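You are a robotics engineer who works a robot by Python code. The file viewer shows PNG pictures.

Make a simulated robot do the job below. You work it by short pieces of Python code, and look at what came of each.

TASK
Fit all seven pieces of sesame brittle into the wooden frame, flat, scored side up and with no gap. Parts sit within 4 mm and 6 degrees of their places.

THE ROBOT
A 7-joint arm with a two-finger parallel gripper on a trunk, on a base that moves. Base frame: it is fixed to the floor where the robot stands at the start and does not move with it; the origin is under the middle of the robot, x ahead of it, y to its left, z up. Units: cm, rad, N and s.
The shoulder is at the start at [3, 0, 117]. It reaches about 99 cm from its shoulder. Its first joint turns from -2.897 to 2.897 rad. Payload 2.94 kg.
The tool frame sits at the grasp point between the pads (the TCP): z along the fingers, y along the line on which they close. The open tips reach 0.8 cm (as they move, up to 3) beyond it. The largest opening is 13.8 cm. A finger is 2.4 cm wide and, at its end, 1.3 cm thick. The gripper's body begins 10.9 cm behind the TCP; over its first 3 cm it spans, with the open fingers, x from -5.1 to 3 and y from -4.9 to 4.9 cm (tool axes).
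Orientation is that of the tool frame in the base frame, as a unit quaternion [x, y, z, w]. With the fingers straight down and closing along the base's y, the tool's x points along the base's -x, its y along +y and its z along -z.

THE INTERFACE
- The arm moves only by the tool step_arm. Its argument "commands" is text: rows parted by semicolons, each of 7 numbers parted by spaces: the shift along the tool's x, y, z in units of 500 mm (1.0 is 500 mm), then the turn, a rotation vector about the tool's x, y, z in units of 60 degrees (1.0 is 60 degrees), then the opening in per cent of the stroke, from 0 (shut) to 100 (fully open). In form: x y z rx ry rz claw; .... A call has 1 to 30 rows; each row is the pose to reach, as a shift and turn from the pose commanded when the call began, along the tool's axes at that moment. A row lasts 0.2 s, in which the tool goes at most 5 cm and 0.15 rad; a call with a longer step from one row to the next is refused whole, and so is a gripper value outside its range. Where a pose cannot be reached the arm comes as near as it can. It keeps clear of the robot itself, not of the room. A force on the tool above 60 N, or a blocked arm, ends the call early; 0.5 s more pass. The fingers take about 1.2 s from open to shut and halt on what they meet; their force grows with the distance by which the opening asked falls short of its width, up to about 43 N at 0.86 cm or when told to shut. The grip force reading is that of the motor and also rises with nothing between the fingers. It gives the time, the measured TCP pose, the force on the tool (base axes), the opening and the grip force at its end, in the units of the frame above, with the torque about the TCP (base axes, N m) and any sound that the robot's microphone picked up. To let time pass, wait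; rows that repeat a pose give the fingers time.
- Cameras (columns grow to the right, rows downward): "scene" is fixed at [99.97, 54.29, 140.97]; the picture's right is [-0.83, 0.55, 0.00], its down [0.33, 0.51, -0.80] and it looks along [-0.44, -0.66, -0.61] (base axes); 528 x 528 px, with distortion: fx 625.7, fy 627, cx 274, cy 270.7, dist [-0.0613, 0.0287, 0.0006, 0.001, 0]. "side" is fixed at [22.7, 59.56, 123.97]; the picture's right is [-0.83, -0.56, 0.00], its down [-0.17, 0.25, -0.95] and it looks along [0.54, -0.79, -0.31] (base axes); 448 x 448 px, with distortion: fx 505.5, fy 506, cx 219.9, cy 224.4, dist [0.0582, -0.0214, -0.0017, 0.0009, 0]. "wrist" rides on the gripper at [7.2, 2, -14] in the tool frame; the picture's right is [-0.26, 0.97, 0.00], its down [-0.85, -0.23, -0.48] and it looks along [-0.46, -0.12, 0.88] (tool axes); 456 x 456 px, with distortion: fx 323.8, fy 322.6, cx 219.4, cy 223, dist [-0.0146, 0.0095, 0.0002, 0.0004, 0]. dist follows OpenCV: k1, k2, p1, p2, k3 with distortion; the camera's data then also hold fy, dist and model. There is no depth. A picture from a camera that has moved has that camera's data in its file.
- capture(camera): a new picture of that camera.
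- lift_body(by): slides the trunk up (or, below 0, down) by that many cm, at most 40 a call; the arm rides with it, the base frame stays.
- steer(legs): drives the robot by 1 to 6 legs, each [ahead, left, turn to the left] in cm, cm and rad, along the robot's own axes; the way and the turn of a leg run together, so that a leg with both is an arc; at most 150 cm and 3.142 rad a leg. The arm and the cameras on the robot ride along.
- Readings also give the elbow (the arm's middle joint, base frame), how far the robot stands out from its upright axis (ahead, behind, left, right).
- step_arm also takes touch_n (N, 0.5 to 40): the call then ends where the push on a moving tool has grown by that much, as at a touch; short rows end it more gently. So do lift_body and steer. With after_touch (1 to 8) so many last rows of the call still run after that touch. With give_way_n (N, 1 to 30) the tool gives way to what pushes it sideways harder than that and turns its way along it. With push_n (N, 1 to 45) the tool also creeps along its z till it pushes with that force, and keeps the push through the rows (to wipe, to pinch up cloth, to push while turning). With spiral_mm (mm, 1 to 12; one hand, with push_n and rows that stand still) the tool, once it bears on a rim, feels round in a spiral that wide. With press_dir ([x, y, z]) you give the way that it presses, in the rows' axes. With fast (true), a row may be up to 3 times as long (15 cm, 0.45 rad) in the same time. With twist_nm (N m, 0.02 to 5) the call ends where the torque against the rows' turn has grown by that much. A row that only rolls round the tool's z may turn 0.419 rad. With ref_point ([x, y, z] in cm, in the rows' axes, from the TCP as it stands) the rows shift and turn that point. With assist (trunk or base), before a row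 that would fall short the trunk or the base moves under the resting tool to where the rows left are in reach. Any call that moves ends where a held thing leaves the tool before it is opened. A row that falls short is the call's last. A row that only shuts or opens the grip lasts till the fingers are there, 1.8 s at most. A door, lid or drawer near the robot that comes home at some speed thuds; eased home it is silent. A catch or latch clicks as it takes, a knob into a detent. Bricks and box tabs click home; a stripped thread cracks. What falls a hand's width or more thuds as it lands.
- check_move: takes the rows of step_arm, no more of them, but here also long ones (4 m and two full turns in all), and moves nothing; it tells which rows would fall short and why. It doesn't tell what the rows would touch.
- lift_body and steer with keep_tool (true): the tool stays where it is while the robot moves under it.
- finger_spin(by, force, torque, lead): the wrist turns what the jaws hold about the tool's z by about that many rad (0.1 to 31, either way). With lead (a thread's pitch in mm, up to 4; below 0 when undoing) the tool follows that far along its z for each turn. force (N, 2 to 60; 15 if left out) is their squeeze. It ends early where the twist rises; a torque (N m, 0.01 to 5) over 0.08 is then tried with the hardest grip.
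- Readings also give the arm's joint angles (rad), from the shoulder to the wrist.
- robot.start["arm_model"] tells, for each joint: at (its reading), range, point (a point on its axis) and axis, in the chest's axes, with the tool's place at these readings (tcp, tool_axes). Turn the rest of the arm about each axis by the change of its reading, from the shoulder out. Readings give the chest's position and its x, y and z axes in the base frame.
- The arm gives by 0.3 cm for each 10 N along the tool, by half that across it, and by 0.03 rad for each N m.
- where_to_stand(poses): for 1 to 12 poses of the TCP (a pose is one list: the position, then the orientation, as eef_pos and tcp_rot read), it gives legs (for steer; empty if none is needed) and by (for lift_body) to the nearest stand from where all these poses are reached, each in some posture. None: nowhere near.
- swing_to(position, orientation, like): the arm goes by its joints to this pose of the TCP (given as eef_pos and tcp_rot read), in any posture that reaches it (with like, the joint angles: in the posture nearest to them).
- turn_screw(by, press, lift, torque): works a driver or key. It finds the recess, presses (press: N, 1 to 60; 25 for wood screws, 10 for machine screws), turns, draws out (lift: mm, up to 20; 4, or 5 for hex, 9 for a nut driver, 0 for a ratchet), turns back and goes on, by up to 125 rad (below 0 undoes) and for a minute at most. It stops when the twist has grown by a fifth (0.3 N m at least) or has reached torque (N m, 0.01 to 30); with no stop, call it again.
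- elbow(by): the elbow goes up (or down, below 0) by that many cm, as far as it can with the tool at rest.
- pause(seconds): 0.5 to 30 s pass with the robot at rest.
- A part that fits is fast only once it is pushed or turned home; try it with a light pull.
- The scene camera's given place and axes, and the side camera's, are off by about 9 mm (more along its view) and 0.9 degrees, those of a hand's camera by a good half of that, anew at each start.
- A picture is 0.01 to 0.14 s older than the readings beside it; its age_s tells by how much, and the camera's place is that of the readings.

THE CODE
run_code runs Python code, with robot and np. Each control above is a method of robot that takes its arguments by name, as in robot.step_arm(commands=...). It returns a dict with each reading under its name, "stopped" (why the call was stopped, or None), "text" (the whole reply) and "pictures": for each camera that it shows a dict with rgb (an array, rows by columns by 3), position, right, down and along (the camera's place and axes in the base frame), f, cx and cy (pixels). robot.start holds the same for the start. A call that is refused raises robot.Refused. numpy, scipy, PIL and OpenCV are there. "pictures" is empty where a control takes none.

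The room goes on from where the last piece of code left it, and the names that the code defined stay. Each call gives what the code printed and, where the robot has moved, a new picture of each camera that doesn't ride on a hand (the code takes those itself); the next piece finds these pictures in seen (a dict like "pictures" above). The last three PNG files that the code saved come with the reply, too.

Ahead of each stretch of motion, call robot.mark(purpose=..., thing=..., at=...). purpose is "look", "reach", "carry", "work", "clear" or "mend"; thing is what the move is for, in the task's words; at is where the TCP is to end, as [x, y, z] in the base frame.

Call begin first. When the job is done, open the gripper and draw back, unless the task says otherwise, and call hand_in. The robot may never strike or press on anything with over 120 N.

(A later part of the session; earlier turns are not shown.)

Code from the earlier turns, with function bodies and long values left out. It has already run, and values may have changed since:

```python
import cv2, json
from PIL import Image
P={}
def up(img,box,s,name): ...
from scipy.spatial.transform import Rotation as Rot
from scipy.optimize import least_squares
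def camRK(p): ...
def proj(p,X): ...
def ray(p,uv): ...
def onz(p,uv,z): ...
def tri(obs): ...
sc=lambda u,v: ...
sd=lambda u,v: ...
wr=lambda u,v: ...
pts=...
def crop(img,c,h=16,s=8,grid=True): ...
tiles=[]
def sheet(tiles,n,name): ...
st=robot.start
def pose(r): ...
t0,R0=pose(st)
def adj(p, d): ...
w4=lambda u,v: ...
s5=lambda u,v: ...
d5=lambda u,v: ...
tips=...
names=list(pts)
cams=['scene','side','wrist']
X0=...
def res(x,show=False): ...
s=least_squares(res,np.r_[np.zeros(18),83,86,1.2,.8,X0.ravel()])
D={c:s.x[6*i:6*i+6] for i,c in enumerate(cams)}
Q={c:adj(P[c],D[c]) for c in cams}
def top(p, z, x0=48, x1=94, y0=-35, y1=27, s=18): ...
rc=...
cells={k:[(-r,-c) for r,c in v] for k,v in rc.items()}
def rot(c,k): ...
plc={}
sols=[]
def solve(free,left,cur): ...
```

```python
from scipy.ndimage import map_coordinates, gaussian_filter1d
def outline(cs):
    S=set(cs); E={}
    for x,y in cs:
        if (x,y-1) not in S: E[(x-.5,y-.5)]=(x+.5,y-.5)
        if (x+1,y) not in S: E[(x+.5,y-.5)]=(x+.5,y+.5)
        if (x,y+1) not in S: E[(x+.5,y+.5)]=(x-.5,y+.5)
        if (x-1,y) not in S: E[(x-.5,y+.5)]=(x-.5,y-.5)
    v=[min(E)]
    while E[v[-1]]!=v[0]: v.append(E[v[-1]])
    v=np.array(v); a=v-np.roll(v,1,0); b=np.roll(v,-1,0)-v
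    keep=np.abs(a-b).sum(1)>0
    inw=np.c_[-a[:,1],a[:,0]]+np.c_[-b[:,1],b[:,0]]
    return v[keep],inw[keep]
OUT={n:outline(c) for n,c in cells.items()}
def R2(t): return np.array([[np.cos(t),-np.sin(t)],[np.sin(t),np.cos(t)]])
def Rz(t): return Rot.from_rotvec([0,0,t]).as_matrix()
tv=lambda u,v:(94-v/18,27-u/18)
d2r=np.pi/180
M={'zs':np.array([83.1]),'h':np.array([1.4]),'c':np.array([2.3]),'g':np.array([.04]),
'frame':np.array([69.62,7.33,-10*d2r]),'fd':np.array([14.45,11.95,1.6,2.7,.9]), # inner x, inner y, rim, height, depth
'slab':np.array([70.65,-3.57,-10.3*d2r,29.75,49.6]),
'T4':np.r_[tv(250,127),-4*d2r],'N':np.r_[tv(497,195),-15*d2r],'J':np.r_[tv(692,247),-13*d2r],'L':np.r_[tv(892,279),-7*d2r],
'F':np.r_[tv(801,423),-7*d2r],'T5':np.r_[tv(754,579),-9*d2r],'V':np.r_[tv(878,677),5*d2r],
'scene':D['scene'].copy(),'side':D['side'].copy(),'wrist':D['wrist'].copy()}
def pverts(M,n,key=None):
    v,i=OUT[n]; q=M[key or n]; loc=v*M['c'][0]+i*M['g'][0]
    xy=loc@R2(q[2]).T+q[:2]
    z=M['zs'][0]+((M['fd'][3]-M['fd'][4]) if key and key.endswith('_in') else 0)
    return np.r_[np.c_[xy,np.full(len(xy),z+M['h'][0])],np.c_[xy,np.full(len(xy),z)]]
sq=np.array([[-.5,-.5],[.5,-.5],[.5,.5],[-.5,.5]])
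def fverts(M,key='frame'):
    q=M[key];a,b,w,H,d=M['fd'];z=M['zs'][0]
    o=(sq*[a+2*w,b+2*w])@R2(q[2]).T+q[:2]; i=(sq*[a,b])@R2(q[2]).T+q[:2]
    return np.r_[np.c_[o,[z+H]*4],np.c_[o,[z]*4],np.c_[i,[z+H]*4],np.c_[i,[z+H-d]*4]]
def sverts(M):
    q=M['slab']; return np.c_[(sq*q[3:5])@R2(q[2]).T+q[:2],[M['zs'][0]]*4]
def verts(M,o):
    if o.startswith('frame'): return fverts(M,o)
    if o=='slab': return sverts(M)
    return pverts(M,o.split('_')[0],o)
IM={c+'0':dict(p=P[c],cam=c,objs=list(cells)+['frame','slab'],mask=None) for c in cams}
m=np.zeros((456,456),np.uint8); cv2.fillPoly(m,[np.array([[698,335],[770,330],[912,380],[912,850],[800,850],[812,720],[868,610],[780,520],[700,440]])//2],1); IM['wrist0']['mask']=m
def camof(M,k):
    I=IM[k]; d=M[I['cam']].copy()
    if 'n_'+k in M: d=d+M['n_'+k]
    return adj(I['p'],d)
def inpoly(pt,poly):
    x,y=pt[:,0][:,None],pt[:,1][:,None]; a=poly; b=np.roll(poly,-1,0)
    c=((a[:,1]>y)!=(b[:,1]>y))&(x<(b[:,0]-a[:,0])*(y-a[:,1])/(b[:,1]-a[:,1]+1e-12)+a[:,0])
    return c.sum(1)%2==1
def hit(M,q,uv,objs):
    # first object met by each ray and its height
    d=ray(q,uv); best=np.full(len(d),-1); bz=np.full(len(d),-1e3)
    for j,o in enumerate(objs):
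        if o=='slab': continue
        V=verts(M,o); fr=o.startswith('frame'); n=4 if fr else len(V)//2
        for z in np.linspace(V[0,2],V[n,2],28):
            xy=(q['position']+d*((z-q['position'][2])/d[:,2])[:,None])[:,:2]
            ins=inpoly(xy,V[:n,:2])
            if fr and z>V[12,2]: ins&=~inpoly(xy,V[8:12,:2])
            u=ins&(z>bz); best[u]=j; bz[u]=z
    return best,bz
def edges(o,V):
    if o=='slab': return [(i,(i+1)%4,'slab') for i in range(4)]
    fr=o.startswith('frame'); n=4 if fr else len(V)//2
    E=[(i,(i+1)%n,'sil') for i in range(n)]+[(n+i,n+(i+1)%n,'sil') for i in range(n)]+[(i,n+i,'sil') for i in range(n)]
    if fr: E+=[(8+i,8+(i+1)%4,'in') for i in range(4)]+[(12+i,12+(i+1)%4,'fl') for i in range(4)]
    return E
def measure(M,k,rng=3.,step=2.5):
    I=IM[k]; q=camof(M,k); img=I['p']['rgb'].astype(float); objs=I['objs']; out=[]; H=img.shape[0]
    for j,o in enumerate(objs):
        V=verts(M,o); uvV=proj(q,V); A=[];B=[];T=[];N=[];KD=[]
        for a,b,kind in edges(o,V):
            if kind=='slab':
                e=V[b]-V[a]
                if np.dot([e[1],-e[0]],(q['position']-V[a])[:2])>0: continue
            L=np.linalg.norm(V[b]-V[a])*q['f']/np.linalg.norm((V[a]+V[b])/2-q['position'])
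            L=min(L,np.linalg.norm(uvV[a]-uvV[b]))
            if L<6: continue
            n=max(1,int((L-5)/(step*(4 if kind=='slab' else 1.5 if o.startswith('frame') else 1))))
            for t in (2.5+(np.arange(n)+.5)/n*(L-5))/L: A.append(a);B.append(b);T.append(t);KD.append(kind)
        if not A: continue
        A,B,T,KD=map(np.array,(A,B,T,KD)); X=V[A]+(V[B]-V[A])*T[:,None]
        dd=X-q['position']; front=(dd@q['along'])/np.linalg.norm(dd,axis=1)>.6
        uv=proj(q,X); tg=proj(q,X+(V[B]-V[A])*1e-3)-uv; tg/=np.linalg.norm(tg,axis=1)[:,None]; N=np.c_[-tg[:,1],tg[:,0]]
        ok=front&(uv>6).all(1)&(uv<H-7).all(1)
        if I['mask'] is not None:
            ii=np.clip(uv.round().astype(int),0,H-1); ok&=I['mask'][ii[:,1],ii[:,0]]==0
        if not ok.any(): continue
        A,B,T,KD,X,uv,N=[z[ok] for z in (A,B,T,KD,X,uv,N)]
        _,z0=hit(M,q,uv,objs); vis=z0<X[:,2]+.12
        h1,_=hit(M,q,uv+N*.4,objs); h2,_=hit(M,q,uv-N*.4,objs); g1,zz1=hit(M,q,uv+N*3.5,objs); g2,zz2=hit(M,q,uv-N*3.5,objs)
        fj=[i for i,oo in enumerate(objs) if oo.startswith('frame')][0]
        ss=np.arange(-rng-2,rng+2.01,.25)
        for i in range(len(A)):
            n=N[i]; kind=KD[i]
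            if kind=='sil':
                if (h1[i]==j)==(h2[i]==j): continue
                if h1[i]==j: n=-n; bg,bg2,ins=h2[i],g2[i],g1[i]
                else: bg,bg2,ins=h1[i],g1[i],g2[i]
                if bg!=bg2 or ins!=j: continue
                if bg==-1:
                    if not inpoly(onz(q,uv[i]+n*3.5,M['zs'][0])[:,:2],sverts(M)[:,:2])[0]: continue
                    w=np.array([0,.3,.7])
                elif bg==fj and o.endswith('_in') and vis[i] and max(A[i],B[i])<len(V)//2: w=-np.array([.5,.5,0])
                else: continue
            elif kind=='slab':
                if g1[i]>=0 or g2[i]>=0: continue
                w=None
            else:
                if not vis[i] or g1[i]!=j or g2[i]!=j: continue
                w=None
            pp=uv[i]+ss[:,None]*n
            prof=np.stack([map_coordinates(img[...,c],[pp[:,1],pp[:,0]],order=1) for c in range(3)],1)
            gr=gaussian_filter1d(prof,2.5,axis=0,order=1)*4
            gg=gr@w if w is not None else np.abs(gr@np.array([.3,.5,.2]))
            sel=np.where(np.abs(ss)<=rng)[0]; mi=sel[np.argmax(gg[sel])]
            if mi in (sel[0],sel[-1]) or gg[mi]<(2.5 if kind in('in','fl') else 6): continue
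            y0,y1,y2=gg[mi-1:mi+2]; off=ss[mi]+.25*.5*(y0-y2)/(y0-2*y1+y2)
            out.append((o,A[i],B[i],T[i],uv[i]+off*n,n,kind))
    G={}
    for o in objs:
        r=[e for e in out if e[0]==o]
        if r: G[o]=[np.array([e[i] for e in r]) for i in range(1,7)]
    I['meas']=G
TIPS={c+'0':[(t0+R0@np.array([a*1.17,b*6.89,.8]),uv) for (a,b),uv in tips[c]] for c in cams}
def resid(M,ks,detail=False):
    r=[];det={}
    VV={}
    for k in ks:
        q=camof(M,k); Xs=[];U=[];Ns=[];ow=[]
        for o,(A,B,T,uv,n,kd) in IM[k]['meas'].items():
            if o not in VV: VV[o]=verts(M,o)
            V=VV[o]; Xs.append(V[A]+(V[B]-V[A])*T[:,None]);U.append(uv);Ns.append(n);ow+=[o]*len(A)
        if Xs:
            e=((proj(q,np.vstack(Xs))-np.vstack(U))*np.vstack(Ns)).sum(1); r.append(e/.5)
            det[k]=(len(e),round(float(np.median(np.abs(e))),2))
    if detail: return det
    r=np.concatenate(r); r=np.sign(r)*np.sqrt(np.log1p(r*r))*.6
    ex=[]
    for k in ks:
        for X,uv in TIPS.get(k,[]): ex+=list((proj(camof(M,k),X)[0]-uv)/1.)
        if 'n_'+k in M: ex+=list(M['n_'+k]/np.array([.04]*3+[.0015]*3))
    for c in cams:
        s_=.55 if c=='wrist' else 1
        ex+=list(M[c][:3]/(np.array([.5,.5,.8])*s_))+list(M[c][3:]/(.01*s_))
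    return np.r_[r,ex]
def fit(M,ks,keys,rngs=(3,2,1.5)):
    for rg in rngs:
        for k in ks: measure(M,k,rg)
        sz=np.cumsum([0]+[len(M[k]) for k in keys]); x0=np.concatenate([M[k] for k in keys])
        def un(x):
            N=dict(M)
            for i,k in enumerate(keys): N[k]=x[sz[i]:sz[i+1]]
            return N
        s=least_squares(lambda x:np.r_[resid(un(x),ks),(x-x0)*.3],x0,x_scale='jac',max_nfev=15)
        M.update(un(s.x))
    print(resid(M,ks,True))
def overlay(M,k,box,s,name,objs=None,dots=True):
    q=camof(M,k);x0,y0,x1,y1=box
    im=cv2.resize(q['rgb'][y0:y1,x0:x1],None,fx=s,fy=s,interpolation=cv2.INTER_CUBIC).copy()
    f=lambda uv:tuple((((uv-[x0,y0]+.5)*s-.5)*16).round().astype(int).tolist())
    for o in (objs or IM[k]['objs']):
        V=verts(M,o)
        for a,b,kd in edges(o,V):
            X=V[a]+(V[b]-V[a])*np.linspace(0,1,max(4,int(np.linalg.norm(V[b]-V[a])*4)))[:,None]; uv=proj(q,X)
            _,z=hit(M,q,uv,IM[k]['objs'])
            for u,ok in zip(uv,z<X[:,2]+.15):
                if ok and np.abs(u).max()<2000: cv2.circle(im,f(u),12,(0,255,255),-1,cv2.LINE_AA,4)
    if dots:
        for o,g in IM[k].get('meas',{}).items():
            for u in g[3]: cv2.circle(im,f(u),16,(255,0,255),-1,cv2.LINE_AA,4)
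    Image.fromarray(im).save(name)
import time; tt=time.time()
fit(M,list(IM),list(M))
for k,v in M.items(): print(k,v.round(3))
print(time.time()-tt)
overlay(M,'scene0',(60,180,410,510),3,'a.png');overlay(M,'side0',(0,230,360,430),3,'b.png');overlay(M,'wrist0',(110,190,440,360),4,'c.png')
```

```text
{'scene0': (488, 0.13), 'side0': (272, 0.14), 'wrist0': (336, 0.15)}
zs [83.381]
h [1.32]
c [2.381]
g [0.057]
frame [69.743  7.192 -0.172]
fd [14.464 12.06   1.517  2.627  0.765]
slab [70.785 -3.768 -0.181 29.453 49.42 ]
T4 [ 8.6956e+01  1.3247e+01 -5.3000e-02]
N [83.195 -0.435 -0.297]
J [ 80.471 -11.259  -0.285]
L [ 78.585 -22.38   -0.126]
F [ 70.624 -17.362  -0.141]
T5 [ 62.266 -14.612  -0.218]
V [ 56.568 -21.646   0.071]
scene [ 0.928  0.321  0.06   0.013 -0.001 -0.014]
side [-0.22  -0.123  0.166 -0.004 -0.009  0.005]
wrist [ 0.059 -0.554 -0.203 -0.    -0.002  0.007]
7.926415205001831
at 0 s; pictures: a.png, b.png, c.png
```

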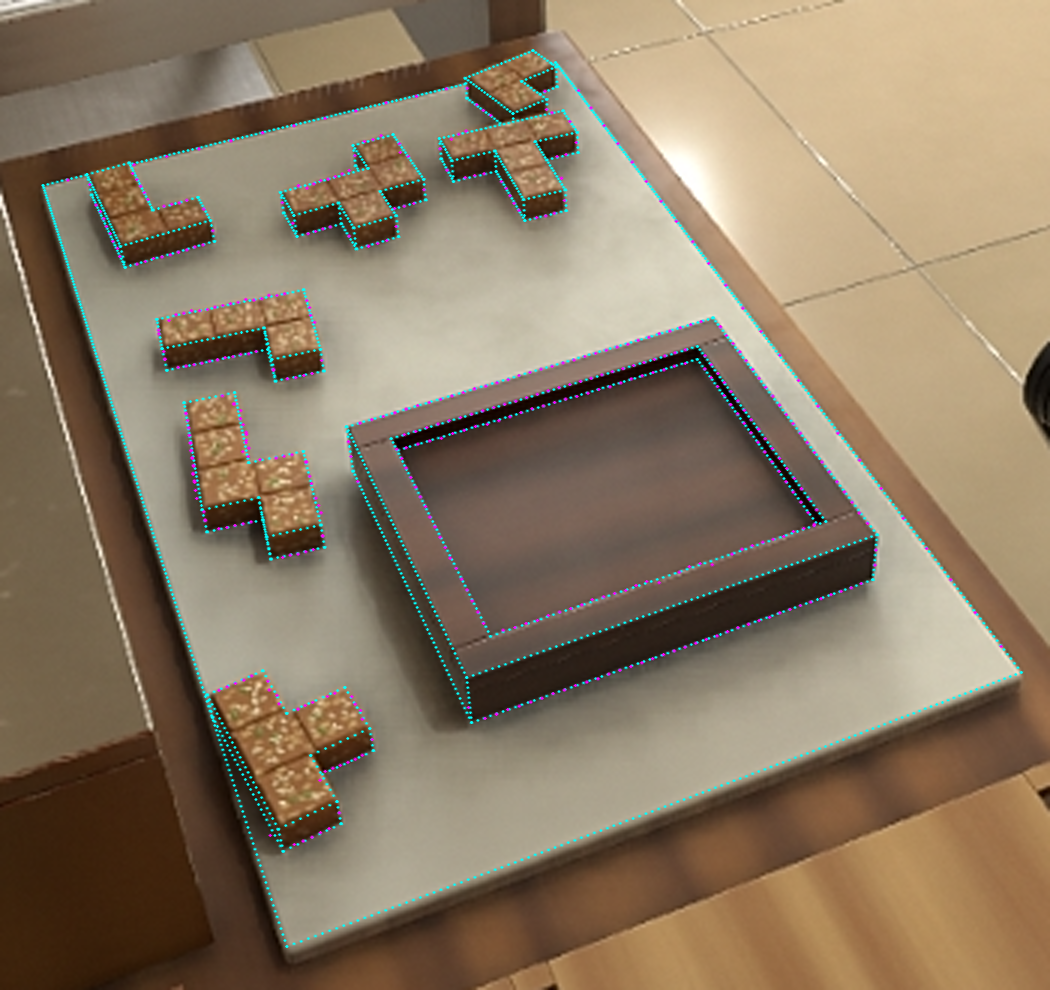

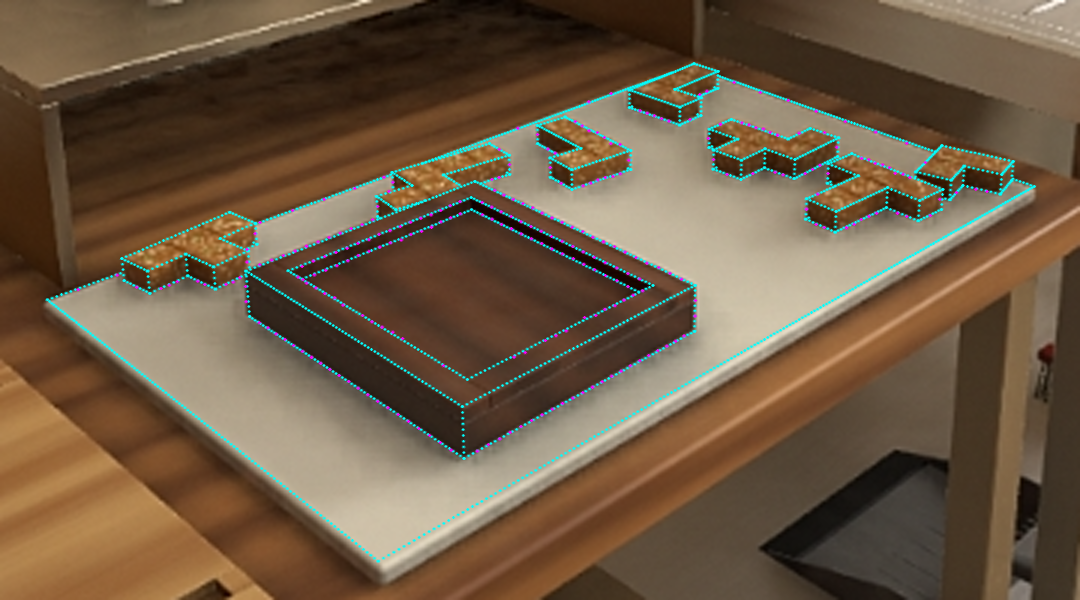

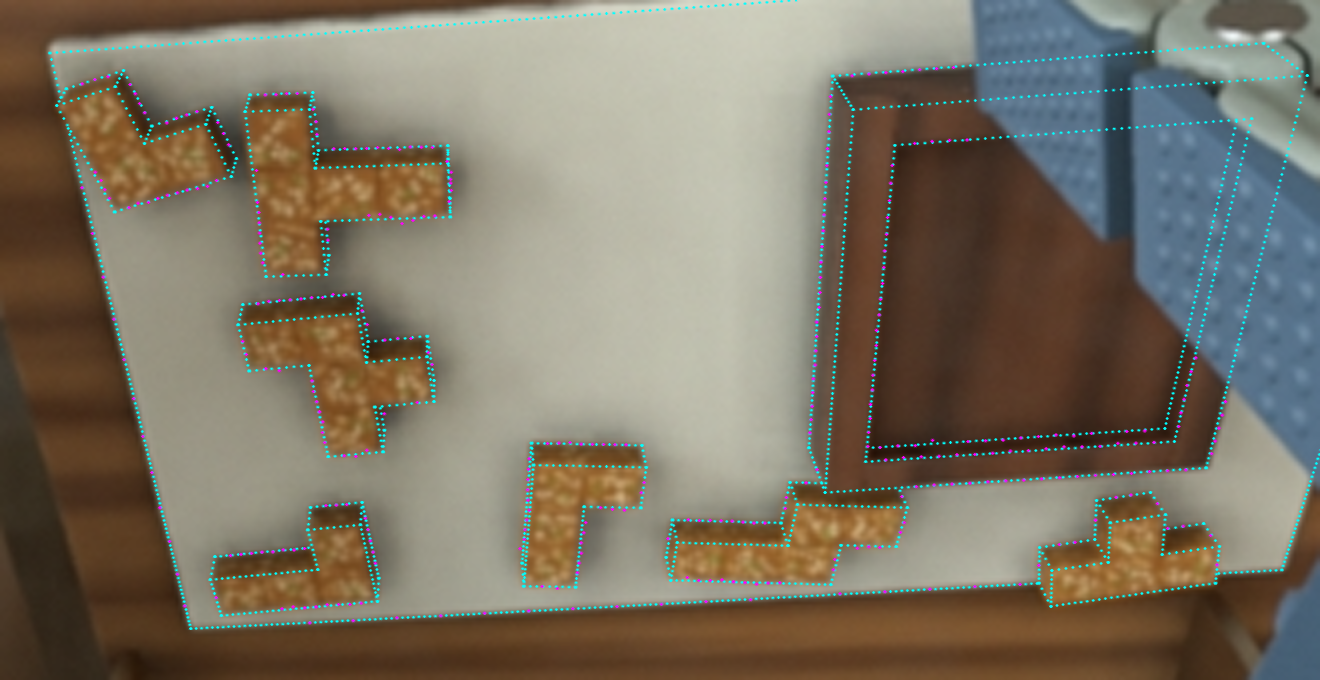

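```python
SOL=sols[1]
RD=np.diag([-1.,1,-1])
def Rt(psi): return Rz(psi)@RD
def target(M,n,bias=(0,0),fk='frame'):
    k,dx,dy,_=SOL[n]; f=M[fk]
    return np.r_[f[:2]+R2(f[2])@(np.array([dx-2.5,dy-2.])*M['c'][0]+bias),f[2]+TURN[n]]
TURN={'J':0,'T4':np.pi/2,'F':-np.pi,'N':np.pi/2,'V':-np.pi/2,'T5':0,'L':0}
# grip point in the piece (cells), hand yaw against the piece, width in cells
GR={'J':((-.87,-1),0,1),'T4':((0,-1),0,3),'F':((-1,.13),np.pi/2,1),'N':((0,-2.13),-np.pi/2,1),'V':((-1.13,-1),0,1),'T5':((-1,-1),0,3),'L':((0,-1),0,3)}
def grip(M,n,q):
    g,a,w=GR[n]; return q[:2]+R2(q[2])@(np.array(g)*M['c'][0]),q[2]+a
poses=[]
for n in GR:
    a,pa=grip(M,n,M[n]); b,pb=grip(M,n,target(M,n)); print(n,a.round(2),round(pa/d2r),b.round(2),round(pb/d2r))
    poses.append(list(a)+[87]+list(Rot.from_matrix(Rt(pa)).as_quat()))
    if n in('T4','F','N','V'): poses.append(list(b)+[89]+list(Rot.from_matrix(Rt(pb)).as_quat()))
print(robot.where_to_stand(poses=[[float(x) for x in p] for p in poses]))
q=camof(M,'side0')
print('bottle',onz(q,[[228,196]],94),'green',onz(q,[[110,208],[150,208],[188,190]],94),'white',onz(q,[[55,232],[88,226]],94))
print('table edge',onz(camof(M,'scene0'),[[248,191],[425,425]],82.6))
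for nm,o in {'shelf_l':[(camof(M,'scene0'),np.array([111,423.])),(q,sd(45,90))],'shelf_r':[(camof(M,'scene0'),np.array([40,175.])),(q,np.array([235,200.]))]}.items(): print(nm,tri(o))
up(P['side']['rgb'],(300,0,448,200),5,'a.png')
```

```text
J [ 77.81 -12.96] -16 [66.53  7.75] -10
T4 [86.83 10.87] -3 [67.04 12.5 ] 80
F [ 68.31 -16.72] 82 [67.7  2.4] -100
N [81.71 -5.28] -107 [74.38 11.22] -10
V [ 54.05 -24.21] 4 [63.52  6.17] -100
T5 [ 59.43 -16.42] -13 [72.85  4.23] -10
L [ 78.29 -24.74] -7 [75.61  6.17] -10
{'stopped': None, 'text': 'legs: [[30.0, 0.0, 0.0]]\nby: 0.0', 'legs': [[30.0, 0.0, 0.0]], 'by': 0.0, 'pictures': {}}
bottle [[ 86.13442089 -37.99499257  94.        ]] green [[101.1163119  -14.44594507  94.        ]
 [ 94.17667572 -19.45579171  94.        ]
 [ 97.39891358 -37.15556847  94.        ]] white [[97.50352145  2.86495808 94.        ]
 [95.35837603 -3.07904525 94.        ]]
table edge [[ 49.01664985 -28.87950983  82.6       ]
 [ 60.03303535  26.73392547  82.6       ]]
shelf_l (array([91.59144964, 15.41976883, 93.92049908]), [array([-0.2, -0.8]), array([-0.4,  0.4])])
shelf_r (array([ 82.42035361, -35.12518084,  94.10308748]), [array([-0.1, -0.8]), array([-0.2,  0.5])])
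at 0 s; pictures: scene, side, a.png
```

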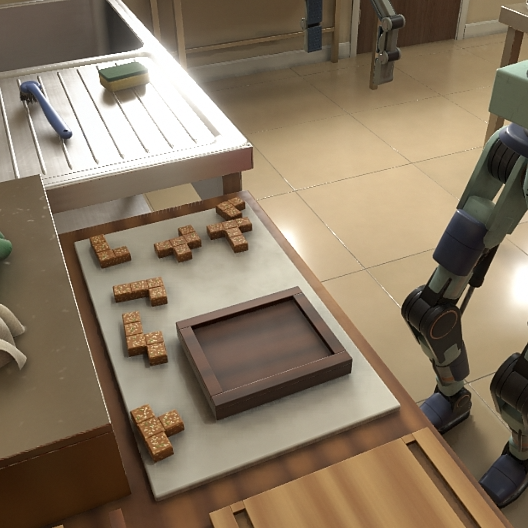

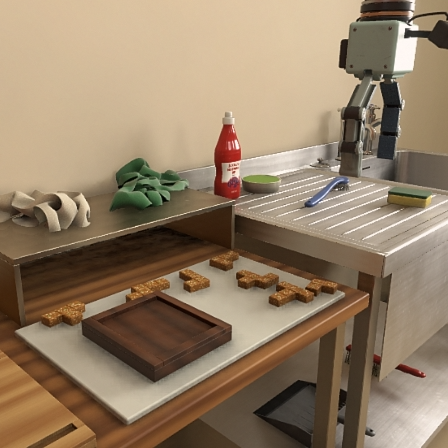

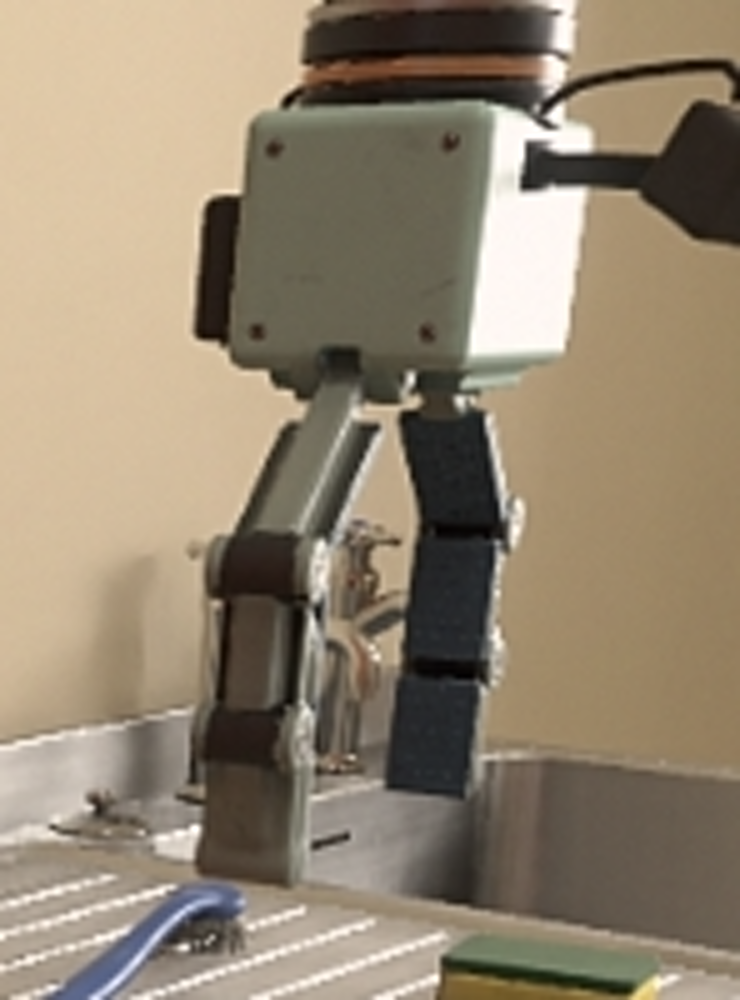

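```python
FULL=13.8
def rowstr(p0,Rm0,seq):
    rows=[]
    for p,Rm,w in seq:
        d=Rm0.T@(np.array(p)-p0)/50; rv=Rot.from_matrix(Rm0.T@Rm).as_rotvec()/(np.pi/3)
        rows.append(' '.join('%.6f'%x for x in list(d)+list(rv))+' %.2f'%np.clip(w/FULL*100,0,100))
    return '; '.join(rows)
for adv in (16,19,22,25):
    for n in GR:
        a,pa=grip(M,n,M[n]); b,pb=grip(M,n,target(M,n))
        seq=[(np.r_[a-[adv,0],93],Rt(pa),4),(np.r_[a-[adv,0],87],Rt(pa),4),(np.r_[(a+b)/2-[adv,0],93],Rt((pa+pb)/2),4),(np.r_[b-[adv,0],89],Rt(pb),4)]
        print(adv,n,robot.check_move(commands=rowstr(t0,R0,seq))['text'][:300].replace('\n',' | '))
AM=robot.start['arm_model']
def fk(qj):
    T=np.array(AM['tcp']);Rm=np.array(AM['tool_axes']).T; pts_=np.array(AM['point']).copy()
    for i in range(6,-1,-1):
        r=Rot.from_rotvec(np.array(AM['axis'][i])*(qj[i]-AM['at'][i])).as_matrix(); p=np.array(AM['point'][i])
        T=p+r@(T-p);Rm=r@Rm; pts_[i+1:]=p+(pts_[i+1:]-p)@r.T
    return T,Rm,pts_
for e in (.035,.3,.5,.7,.9,1.1):
    qj=np.array(AM['at']);qj[3]=e; print(e,np.linalg.norm(fk(qj)[2][5]-[3,0,0]))
```

```text
16 J every row is in reach
16 T4 every row is in reach
16 F every row is in reach
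16 N every row is in reach
16 V every row is in reach
16 T5 every row is in reach
16 L every row is in reach
19 J every row is in reach
19 T4 every row is in reach
19 F every row is in reach
19 N every row is in reach
19 V every row is in reach
19 T5 every row is in reach
19 L every row is in reach
22 J every row is in reach
22 T4 every row is in reach
22 F every row is in reach
22 N every row is in reach
22 V every row is in reach
22 T5 every row is in reach
22 L every row is in reach
25 J every row is in reach
25 T4 every row is in reach
25 F every row is in reach
25 N every row is in reach
25 V every row is in reach
25 T5 every row is in reach
25 L every row is in reach
0.035 71.10075542185034
0.3 71.21859733335715
0.5 70.48036478273082
0.7 69.03812758456897
0.9 66.9063040307802
1.1 64.10620785329365
at 0 s; pictures: scene, side
```

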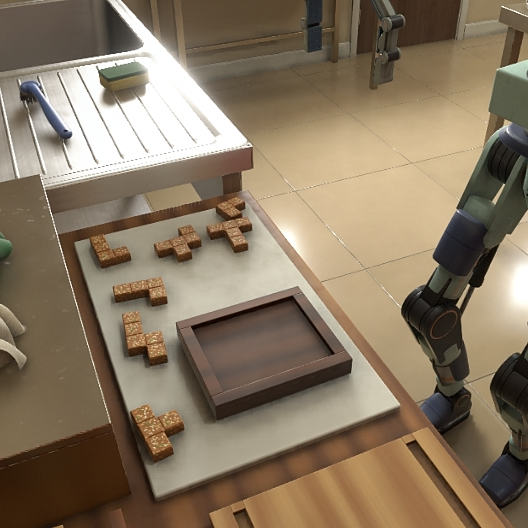

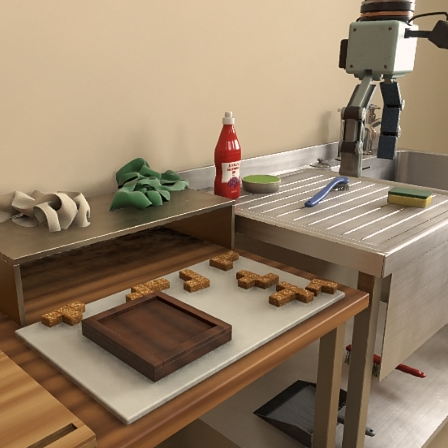

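```python
def show(r): print({k:r[k] for k in ('stopped','time','eef_pos','tcp_rot','wrist_force','torque','grip_width','grasp_force','joint angles') if k in r})
robot.mark(purpose='reach',thing='J-shaped piece of sesame brittle',at=[77.8,-13.0,87.0])
last=robot.steer(legs=[[20,0,0]])
print(last['text'])
def snap(tag,cs=('wrist','scene','side'),objs=None):
    for c in cs:
        r=robot.capture(camera=c)
        IM[c+tag]=dict(p=r['pictures'][c],cam=c,objs=list(objs or OBJS),mask=None,r=last)
        if c=='wrist': M['n_'+c+tag]=np.zeros(6)
OBJS=list(cells)+['frame','slab']
M['n_wrist0']=np.zeros(6)
snap('1')
overlay(M,'wrist1',(0,0,456,456),2,'a.png')
```

```text
time: 1.9
eef_pos: [64.54, -9.26, 111.18]
tcp_rot: [0.0, 1.0, -0.001, 0.0]
wrist_force: [-0.9, 0.6, -0.3]
torque: [0.01, 0.01, -0.02]
grip_width: 13.78
grasp_force: 0.0
joint angles: [-0.023, 0.192, -0.272, 1.871, 0.058, 1.086, -0.272]
elbow: [33.15, -0.79, 151.78]
trunk travel left (down, up): [-39.0, 6.4]
robot x, y, heading: [20.25, -0.2, 0.001]
stands out: [49.6, 28.3, 28.3, 28.3]
chest position: [20.06, -0.02, 116.95]
chest axes: [[1.0, 0.0, -0.0003], [0.0, 1.0, 0.0], [0.0003, 0.0, 1.0]]
at 2 s; pictures: scene, side, a.png
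```

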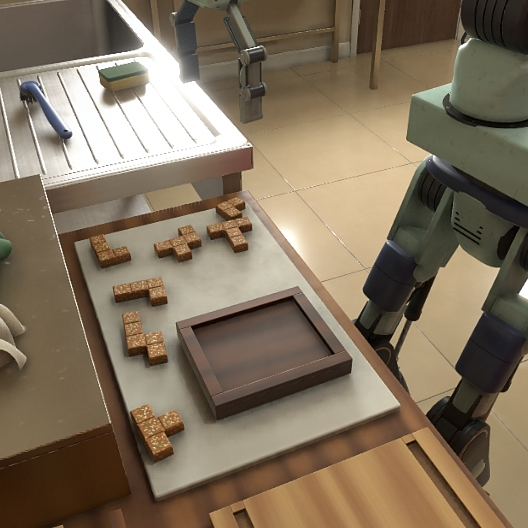

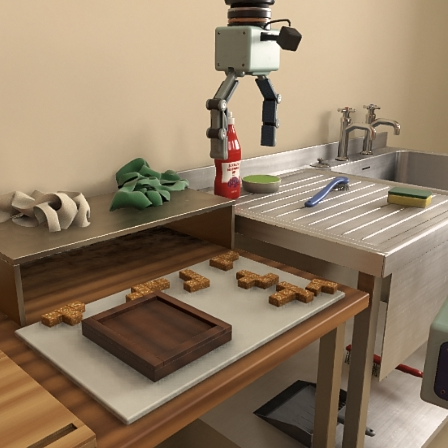

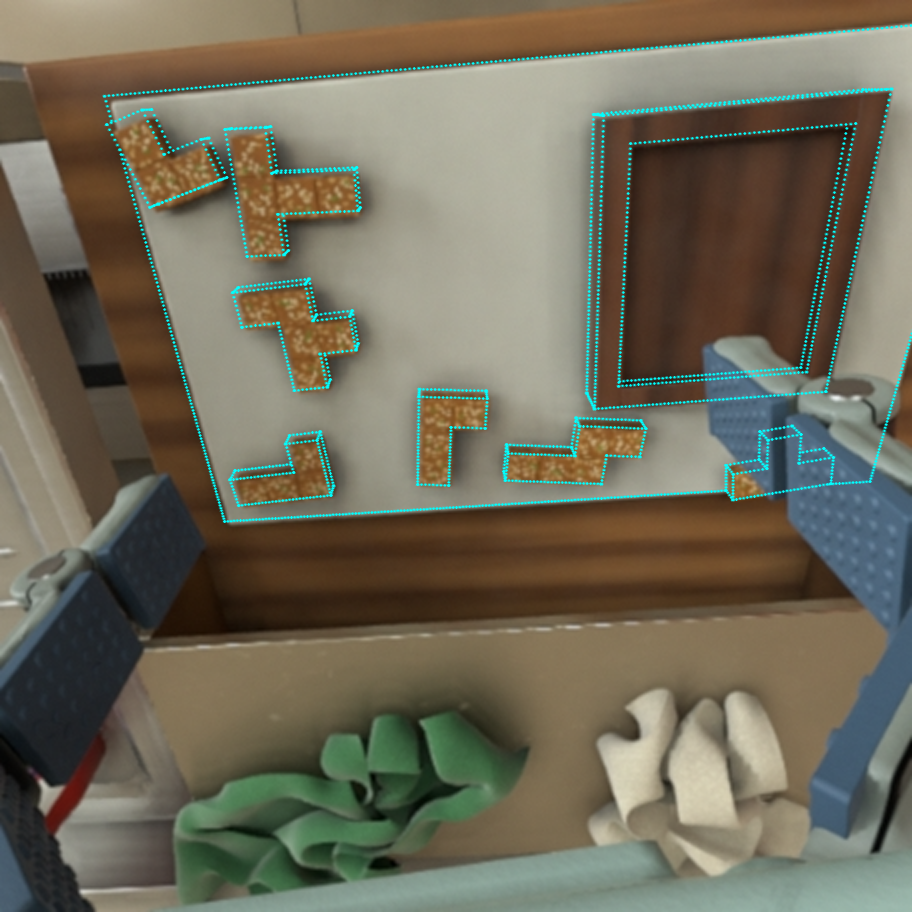

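```python
IM['wrist1']['mask']=IM['wrist0']['mask']
NS=np.array([.09]*3+[.0015]*3)
TT={'wrist0':[(np.array([a*1.17,b*6.89,.8]),uv) for (a,b),uv in tips['wrist']]}
# wrist camera in the tool frame
for k,r in (('wrist0',st),('wrist1',last)):
    t,Rm=pose(r); print(Rm.T@(IM[k]['p']['position']-t)); print(camRK(IM[k]['p'])[0]@RD)
def resid(M,ks,detail=False):
    r=[];det={};VV={}
    for k in ks:
        q=camof(M,k); Xs=[];U=[];Ns=[]
        for o,(A,B,T,uv,n,kd) in IM[k]['meas'].items():
            if o not in VV: VV[o]=verts(M,o)
            V=VV[o]; Xs.append(V[A]+(V[B]-V[A])*T[:,None]);U.append(uv+n*(M['b_'+IM[k]['cam']][0]*(kd=='sil')*(not o.endswith('_in')))[:,None]);Ns.append(n)
        if Xs:
            e=((proj(q,np.vstack(Xs))-np.vstack(U))*np.vstack(Ns)).sum(1); r.append(e/.5)
            det[k]=(len(e),round(float(np.median(np.abs(e))),2))
    if detail: return det
    r=np.concatenate(r); r=np.sign(r)*np.sqrt(np.log1p(r*r))*.6
    ex=[]
    for k in ks:
        for X,uv in TIPS.get(k,[]): ex+=list((proj(adj(IM[k]['p'],M[IM[k]['cam']]),X)[0]-uv)/1.2)
        if 'n_'+k in M: ex+=list(M['n_'+k]/NS)
    for c in cams:
        s_=.55 if c=='wrist' else 1
        ex+=list(M[c][:3]/(np.array([.5,.5,.8])*s_))+list(M[c][3:]/(.01*s_))+[M['b_'+c][0]/.2]
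    return np.r_[r,ex]
for c in cams: M['b_'+c]=np.zeros(1)
KS=['scene0','side0','wrist0','wrist1']
fit(M,KS,list(M),(4,2,1.5))
for k,v in M.items(): print(k,v.round(3))
overlay(M,'wrist1',(30,20,456,280),3,'a.png')
```

```text
[  7.16         2.00251597 -13.74403252]
[[-2.63566772e-01  9.64640982e-01  5.77325254e-04]
 [-8.48674205e-01 -2.31596830e-01 -4.75515513e-01]
 [-4.58568044e-01 -1.25820050e-01  8.79707147e-01]]
[  7.14         2.03221591 -13.89409222]
[[-2.60832310e-01  9.65384120e-01  8.86747912e-05]
 [-8.48694453e-01 -2.29260733e-01 -4.76610156e-01]
 [-4.60091546e-01 -1.24390586e-01  8.79114754e-01]]
{'scene0': (531, 0.17), 'side0': (294, 0.16), 'wrist0': (372, 0.14), 'wrist1': (585, 0.17)}
zs [83.22]
h [1.315]
c [2.384]
g [0.066]
frame [69.77   7.223 -0.171]
fd [1.4481e+01 1.2061e+01 1.5150e+00 2.6540e+00 1.3000e-02]
slab [70.827 -3.377 -0.178 29.667 50.305]
T4 [ 8.7008e+01  1.3300e+01 -5.3000e-02]
N [83.264 -0.414 -0.298]
J [ 80.547 -11.266  -0.285]
L [ 78.685 -22.396  -0.126]
F [ 70.721 -17.388  -0.143]
T5 [ 62.326 -14.643  -0.218]
V [ 56.631 -21.683   0.083]
scene [ 0.979  0.424 -0.056  0.013  0.    -0.012]
side [-0.178 -0.128  0.036 -0.003 -0.008  0.006]
wrist [ 0.105 -0.49  -0.247 -0.004  0.001  0.007]
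n_wrist0 [ 0.044  0.044  0.033  0.001 -0.001  0.001]
n_wrist1 [-0.05  -0.016 -0.1   -0.001  0.001 -0.001]
b_scene [-0.058]
b_side [-0.045]
b_wrist [-0.035]
at 2 s; pictures: a.png
```

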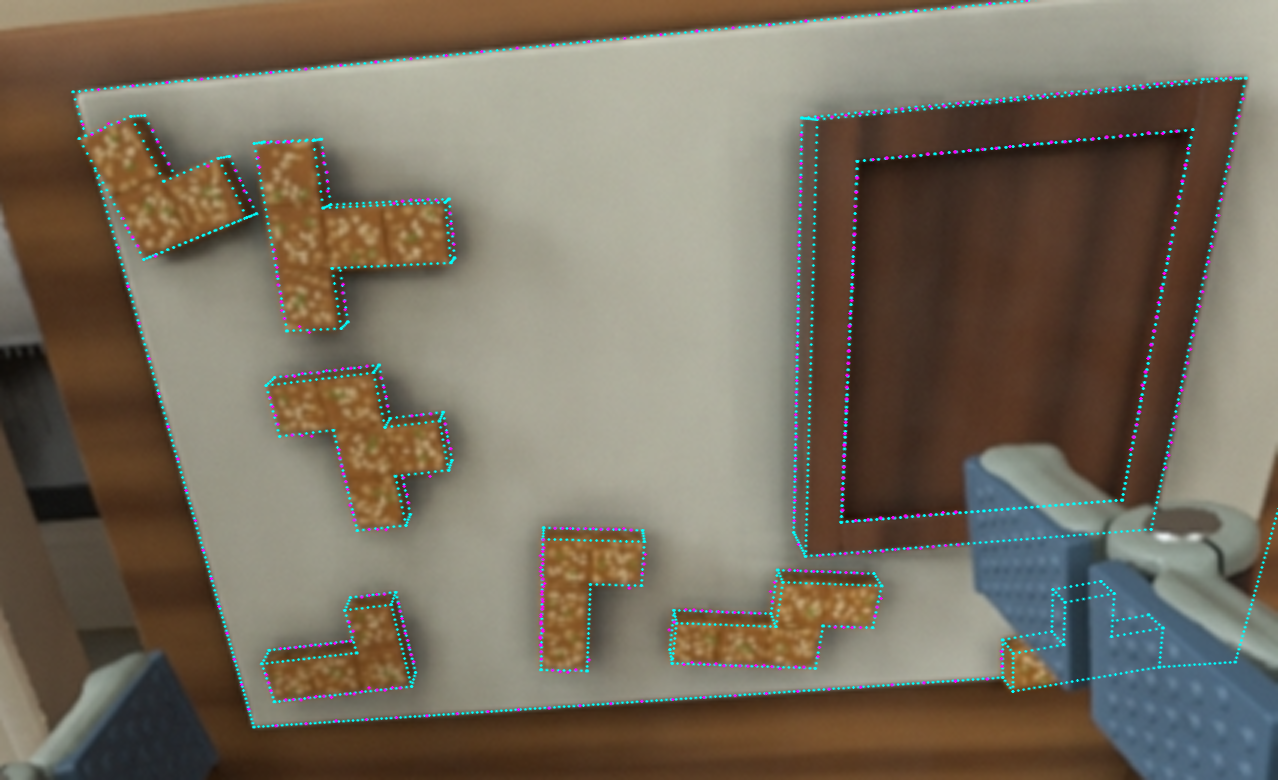

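```python
M['fd'][4]=.77
for k in IM: IM[k]['objs']=[o for o in IM[k]['objs'] if o!='slab']
OBJS.remove('slab')
_measure=measure
def measure(M,k,rng=3.,step=2.5):
    _measure(M,k,rng,step if IM[k]['cam']!='wrist' or k in('wrist0','wrist1') else 4)
    for o,g in list(IM[k]['meas'].items()):
        keep=g[5]!='fl' if (IM[k]['cam']=='wrist' or rng>1.6) else np.ones(len(g[0]),bool)
        if keep.any(): IM[k]['meas'][o]=[a[keep] for a in g]
        else: del IM[k]['meas'][o]
fit(M,KS,[k for k in M if k!='slab'],(1.5,1.5))
for k,v in M.items(): print(k,v.round(3))
CMD=dict(p=np.array([64.56,-9.24,111.24]),psi=0.,w=13.8)
LOG=[]
def run(seq,**kw):
    global last
    last=robot.step_arm(commands=rowstr(CMD['p'],Rt(CMD['psi']),[(p,Rt(a),w) for p,a,w in seq]),**kw)
    CMD.update(p=np.array(seq[-1][0],float),psi=seq[-1][1],w=seq[-1][2])
    t,Rm=pose(last); e=Rot.from_matrix(Rm@Rt(CMD['psi']).T).as_rotvec()
    LOG.append((dict(CMD),last))
    print('t',last['time'],'stopped',last['stopped'],'cmd',CMD['p'].round(2),round(CMD['psi']/d2r,1),'err',(t-CMD['p']).round(2),e.round(4),'F',last['wrist_force'],'w',last['grip_width'],'gf',last['grasp_force'],'q',last['joint angles'],[l for l in last['text'].split('\n') if 'sound' in l or 'heard' in l])
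    return last
def path(ctrl,psi,w,vmax=4.0,turn=(0,1),wspan=(0,.7),nmin=3):
    # Bezier from the present pose, eased at both ends
    from math import comb
    C=np.array([CMD['p']]+[np.array(c,float) for c in ctrl]); n=len(C)-1; u=np.linspace(0,1,600)
    Bz=sum(comb(n,i)*(u**i*(1-u)**(n-i))[:,None]*C[i] for i in range(n+1))
    sl=np.r_[0,np.cumsum(np.linalg.norm(np.diff(Bz,axis=0),axis=1))]; f=sl/max(sl[-1],1e-9)
    A=CMD['psi']+(psi-CMD['psi'])*np.clip((f-turn[0])/(turn[1]-turn[0]),0,1)
    W=CMD['w']+(w-CMD['w'])*np.clip((f-wspan[0])/(wspan[1]-wspan[0]),0,1)
    cost=np.r_[0,np.cumsum(np.maximum(np.diff(sl)/vmax,np.abs(np.diff(A))/.145))]
    for N in range(nmin,31):
        v=np.minimum(1,np.minimum((np.arange(N)+1)/2.5,(N-np.arange(N)-.4)/3.))
        if v.sum()>=cost[-1]: break
    c=np.cumsum(v)/v.sum()*cost[-1]
    out=[]; wl=CMD['w']
    for x in c:
        wi=np.interp(x,cost,W)
        if abs(wi-w)<.6: wi=w if wi!=CMD['w'] else wi
        elif abs(wi-wl)<.6: wi=wl
        wl=wi
        out.append((np.array([np.interp(x,cost,Bz[:,i]) for i in range(3)]),float(np.interp(x,cost,A)),float(wi)))
    return out
a,pa=grip(M,'J',M['J'])
seq=path([np.r_[a,98],np.r_[a,90]],pa,3.6)
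print(len(seq))
run(seq); snap('2')
overlay(M,'wrist2',(0,0,456,456),2,'a.png')
up(IM['side2']['p']['rgb'],(130,130,280,300),6,'b.png')
up(IM['scene2']['p']['rgb'],(60,130,220,320),5,'c.png')
```

```text
{'scene0': (448, 0.14), 'side0': (252, 0.14), 'wrist0': (297, 0.16), 'wrist1': (428, 0.21)}
zs [83.238]
h [1.282]
c [2.383]
g [0.063]
frame [69.783  7.193 -0.171]
fd [14.475 12.071  1.512  2.628  0.765]
slab [70.827 -3.377 -0.178 29.667 50.305]
T4 [ 8.7013e+01  1.3245e+01 -5.3000e-02]
N [83.266 -0.456 -0.299]
J [ 80.549 -11.304  -0.286]
L [ 78.689 -22.445  -0.126]
F [ 70.721 -17.43   -0.143]
T5 [ 62.326 -14.682  -0.218]
V [ 56.629 -21.726   0.081]
scene [ 0.977  0.355 -0.005  0.014  0.    -0.013]
side [-0.134 -0.114  0.081 -0.003 -0.007  0.006]
wrist [ 0.128 -0.492 -0.259 -0.004  0.002  0.007]
n_wrist0 [ 0.045  0.056  0.013  0.001 -0.001  0.001]
n_wrist1 [-0.051 -0.025 -0.101 -0.001  0.001 -0.001]
b_scene [-0.09]
b_side [-0.093]
b_wrist [-0.075]
9
t 4.0 stopped None cmd [ 77.89 -13.01  90.  ] -16.4 err [-0.08 -0.09 -0.14] [ 0.0003  0.002  -0.0032] F [0.1, -0.2, -0.5] w 3.64 gf 0.0 q [0.072, 0.841, -0.241, 1.506, 0.244, 0.826, -0.112] []
at 4 s; pictures: scene, side, a.png, b.png, c.png
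```

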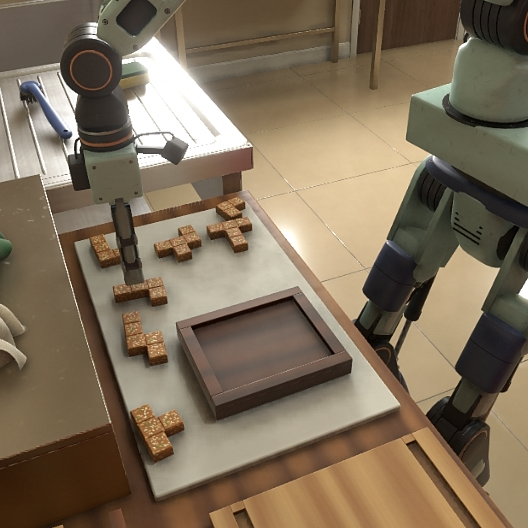

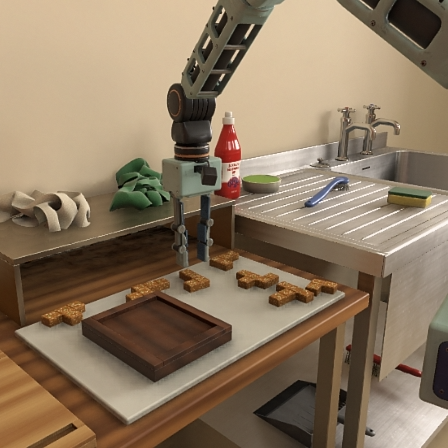

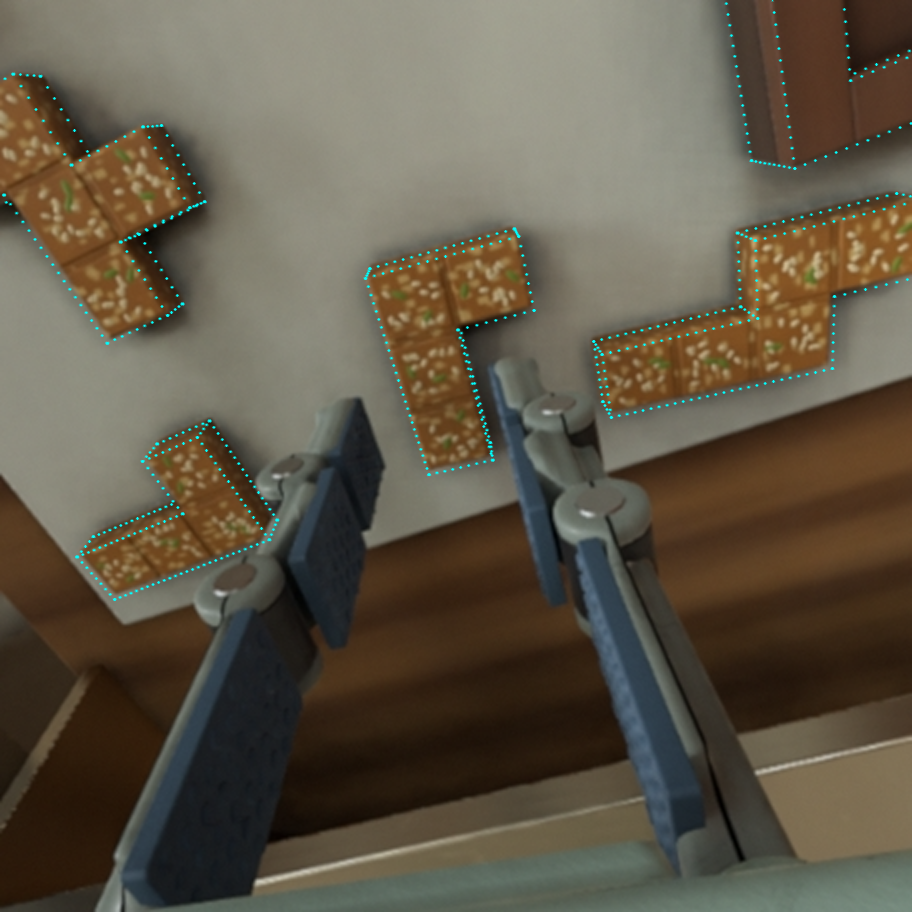

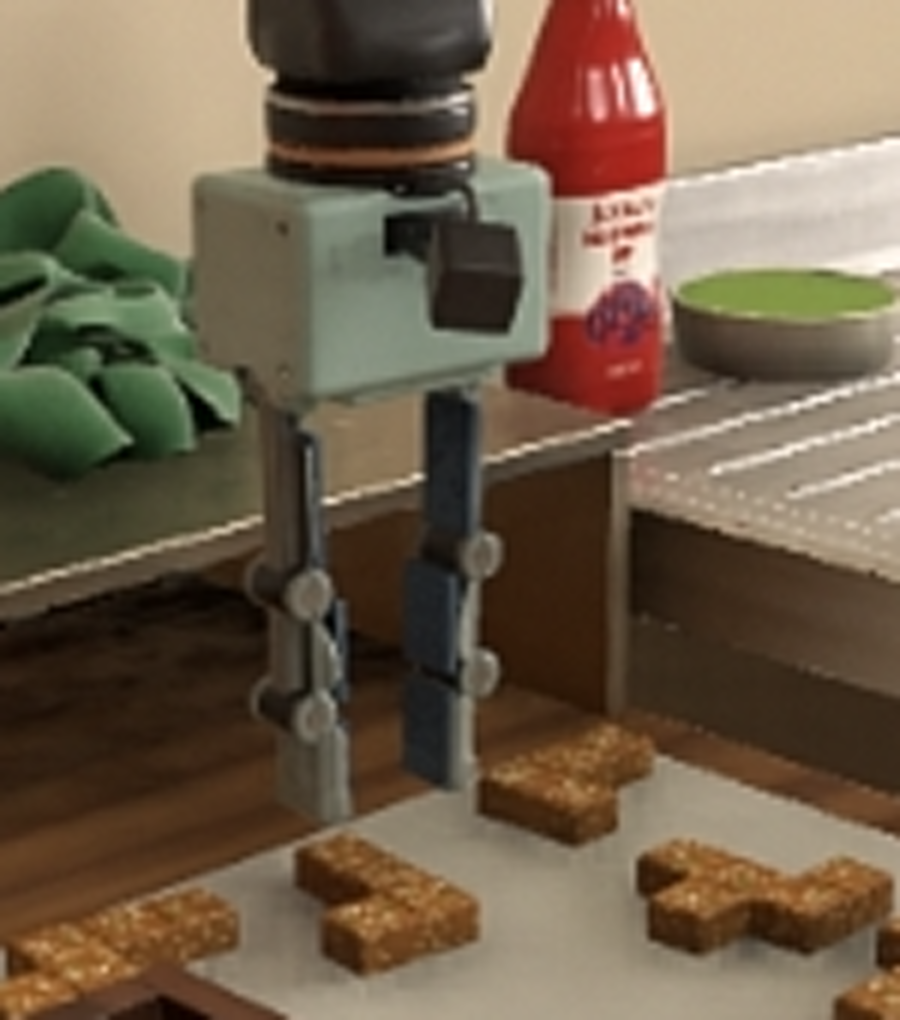

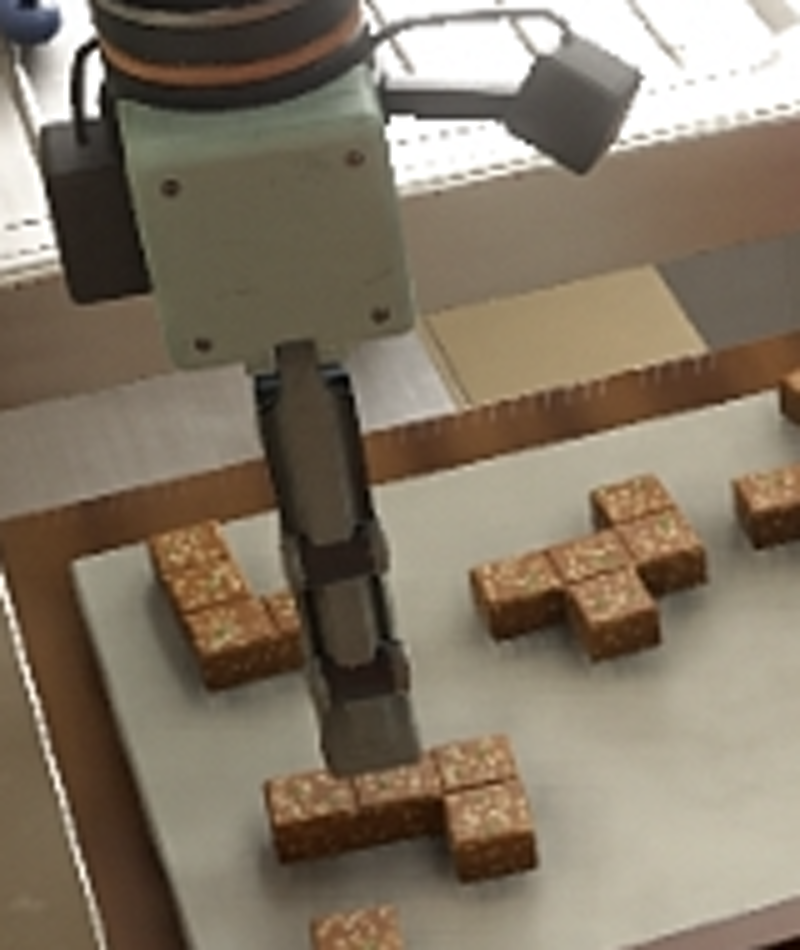

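```python
for k,r in (('wrist0',st),('wrist1',IM['wrist1']['r']),('wrist2',last)):
    t,Rm=pose(r); print(Rm.T@(IM[k]['p']['position']-t), Rot.from_matrix(camRK(IM[k]['p'])[0]@Rm).as_rotvec())
r=robot.capture(camera='wrist'); print(r['text'], r['pictures']['wrist']['position'],IM['wrist2']['p']['position'])
m=np.zeros((456,456),np.uint8)
cv2.fillPoly(m,[np.array([[312,392],[368,386],[396,465],[372,600],[330,700],[250,911],[80,911],[185,590],[245,470]])//2,np.array([[480,355],[545,348],[605,400],[665,510],[810,870],[660,880],[530,600],[492,450]])//2],1)
IM['wrist2']['mask']=m; MASK36=m
KS.append('wrist2')
fit(M,KS,[k for k in M if k!='slab'],(3,1.5,1.5))
for k,v in M.items(): print(k,v.round(3))
overlay(M,'wrist2',(140,100,320,290),6,'a.png')
sheet([cv2.resize(IM['scene2']['p']['rgb'][245:305,105:165],None,fx=10,fy=10,interpolation=cv2.INTER_CUBIC),cv2.resize(IM['side2']['p']['rgb'][230:290,165:225],None,fx=10,fy=10,interpolation=cv2.INTER_CUBIC)],2,'b.png')
sheet([cv2.resize(IM['wrist1']['p']['rgb'][225:325,25:125],None,fx=6,fy=6,interpolation=cv2.INTER_CUBIC),cv2.resize(IM['wrist1']['p']['rgb'][160:260,330:430],None,fx=6,fy=6,interpolation=cv2.INTER_CUBIC)],2,'c.png')
```

```text
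[  7.16         2.00251597 -13.74403252] [ 0.34753169  0.45270987 -1.79544279]
[  7.14         2.03221591 -13.89409222] [ 0.34933287  0.45282373 -1.79259794]
[  7.10250354   2.10799948 -13.97658333] [ 0.34534557  0.45185746 -1.79505801]
taken [ 71.63  -9.06 103.85] [ 71.63  -9.06 103.85]
{'scene0': (447, 0.15), 'side0': (251, 0.14), 'wrist0': (298, 0.16), 'wrist1': (429, 0.21), 'wrist2': (211, 0.21)}
zs [83.168]
h [1.277]
c [2.392]
g [0.079]
frame [69.742  7.209 -0.17 ]
fd [14.481 12.072  1.506  2.632  0.763]
slab [70.827 -3.377 -0.178 29.667 50.305]
T4 [ 8.6974e+01  1.3283e+01 -5.2000e-02]
N [83.233 -0.461 -0.302]
J [ 80.532 -11.28   -0.286]
L [ 78.676 -22.45   -0.128]
F [ 70.722 -17.439  -0.142]
T5 [ 62.306 -14.684  -0.217]
V [ 56.605 -21.747   0.081]
scene [ 1.051e+00  3.910e-01 -1.000e-02  1.400e-02  1.000e-03 -1.200e-02]
side [-0.134 -0.085  0.045 -0.002 -0.008  0.007]
wrist [ 0.14  -0.471 -0.273 -0.005  0.003  0.008]
n_wrist0 [ 0.041  0.037  0.003  0.001 -0.001  0.001]
n_wrist1 [-0.034 -0.038 -0.065 -0.001  0.001 -0.001]
b_scene [-0.148]
b_side [-0.127]
b_wrist [-0.141]
n_wrist2 [-0.01   0.07  -0.048  0.001  0.     0.   ]
at 4 s; pictures: a.png, b.png, c.png
```

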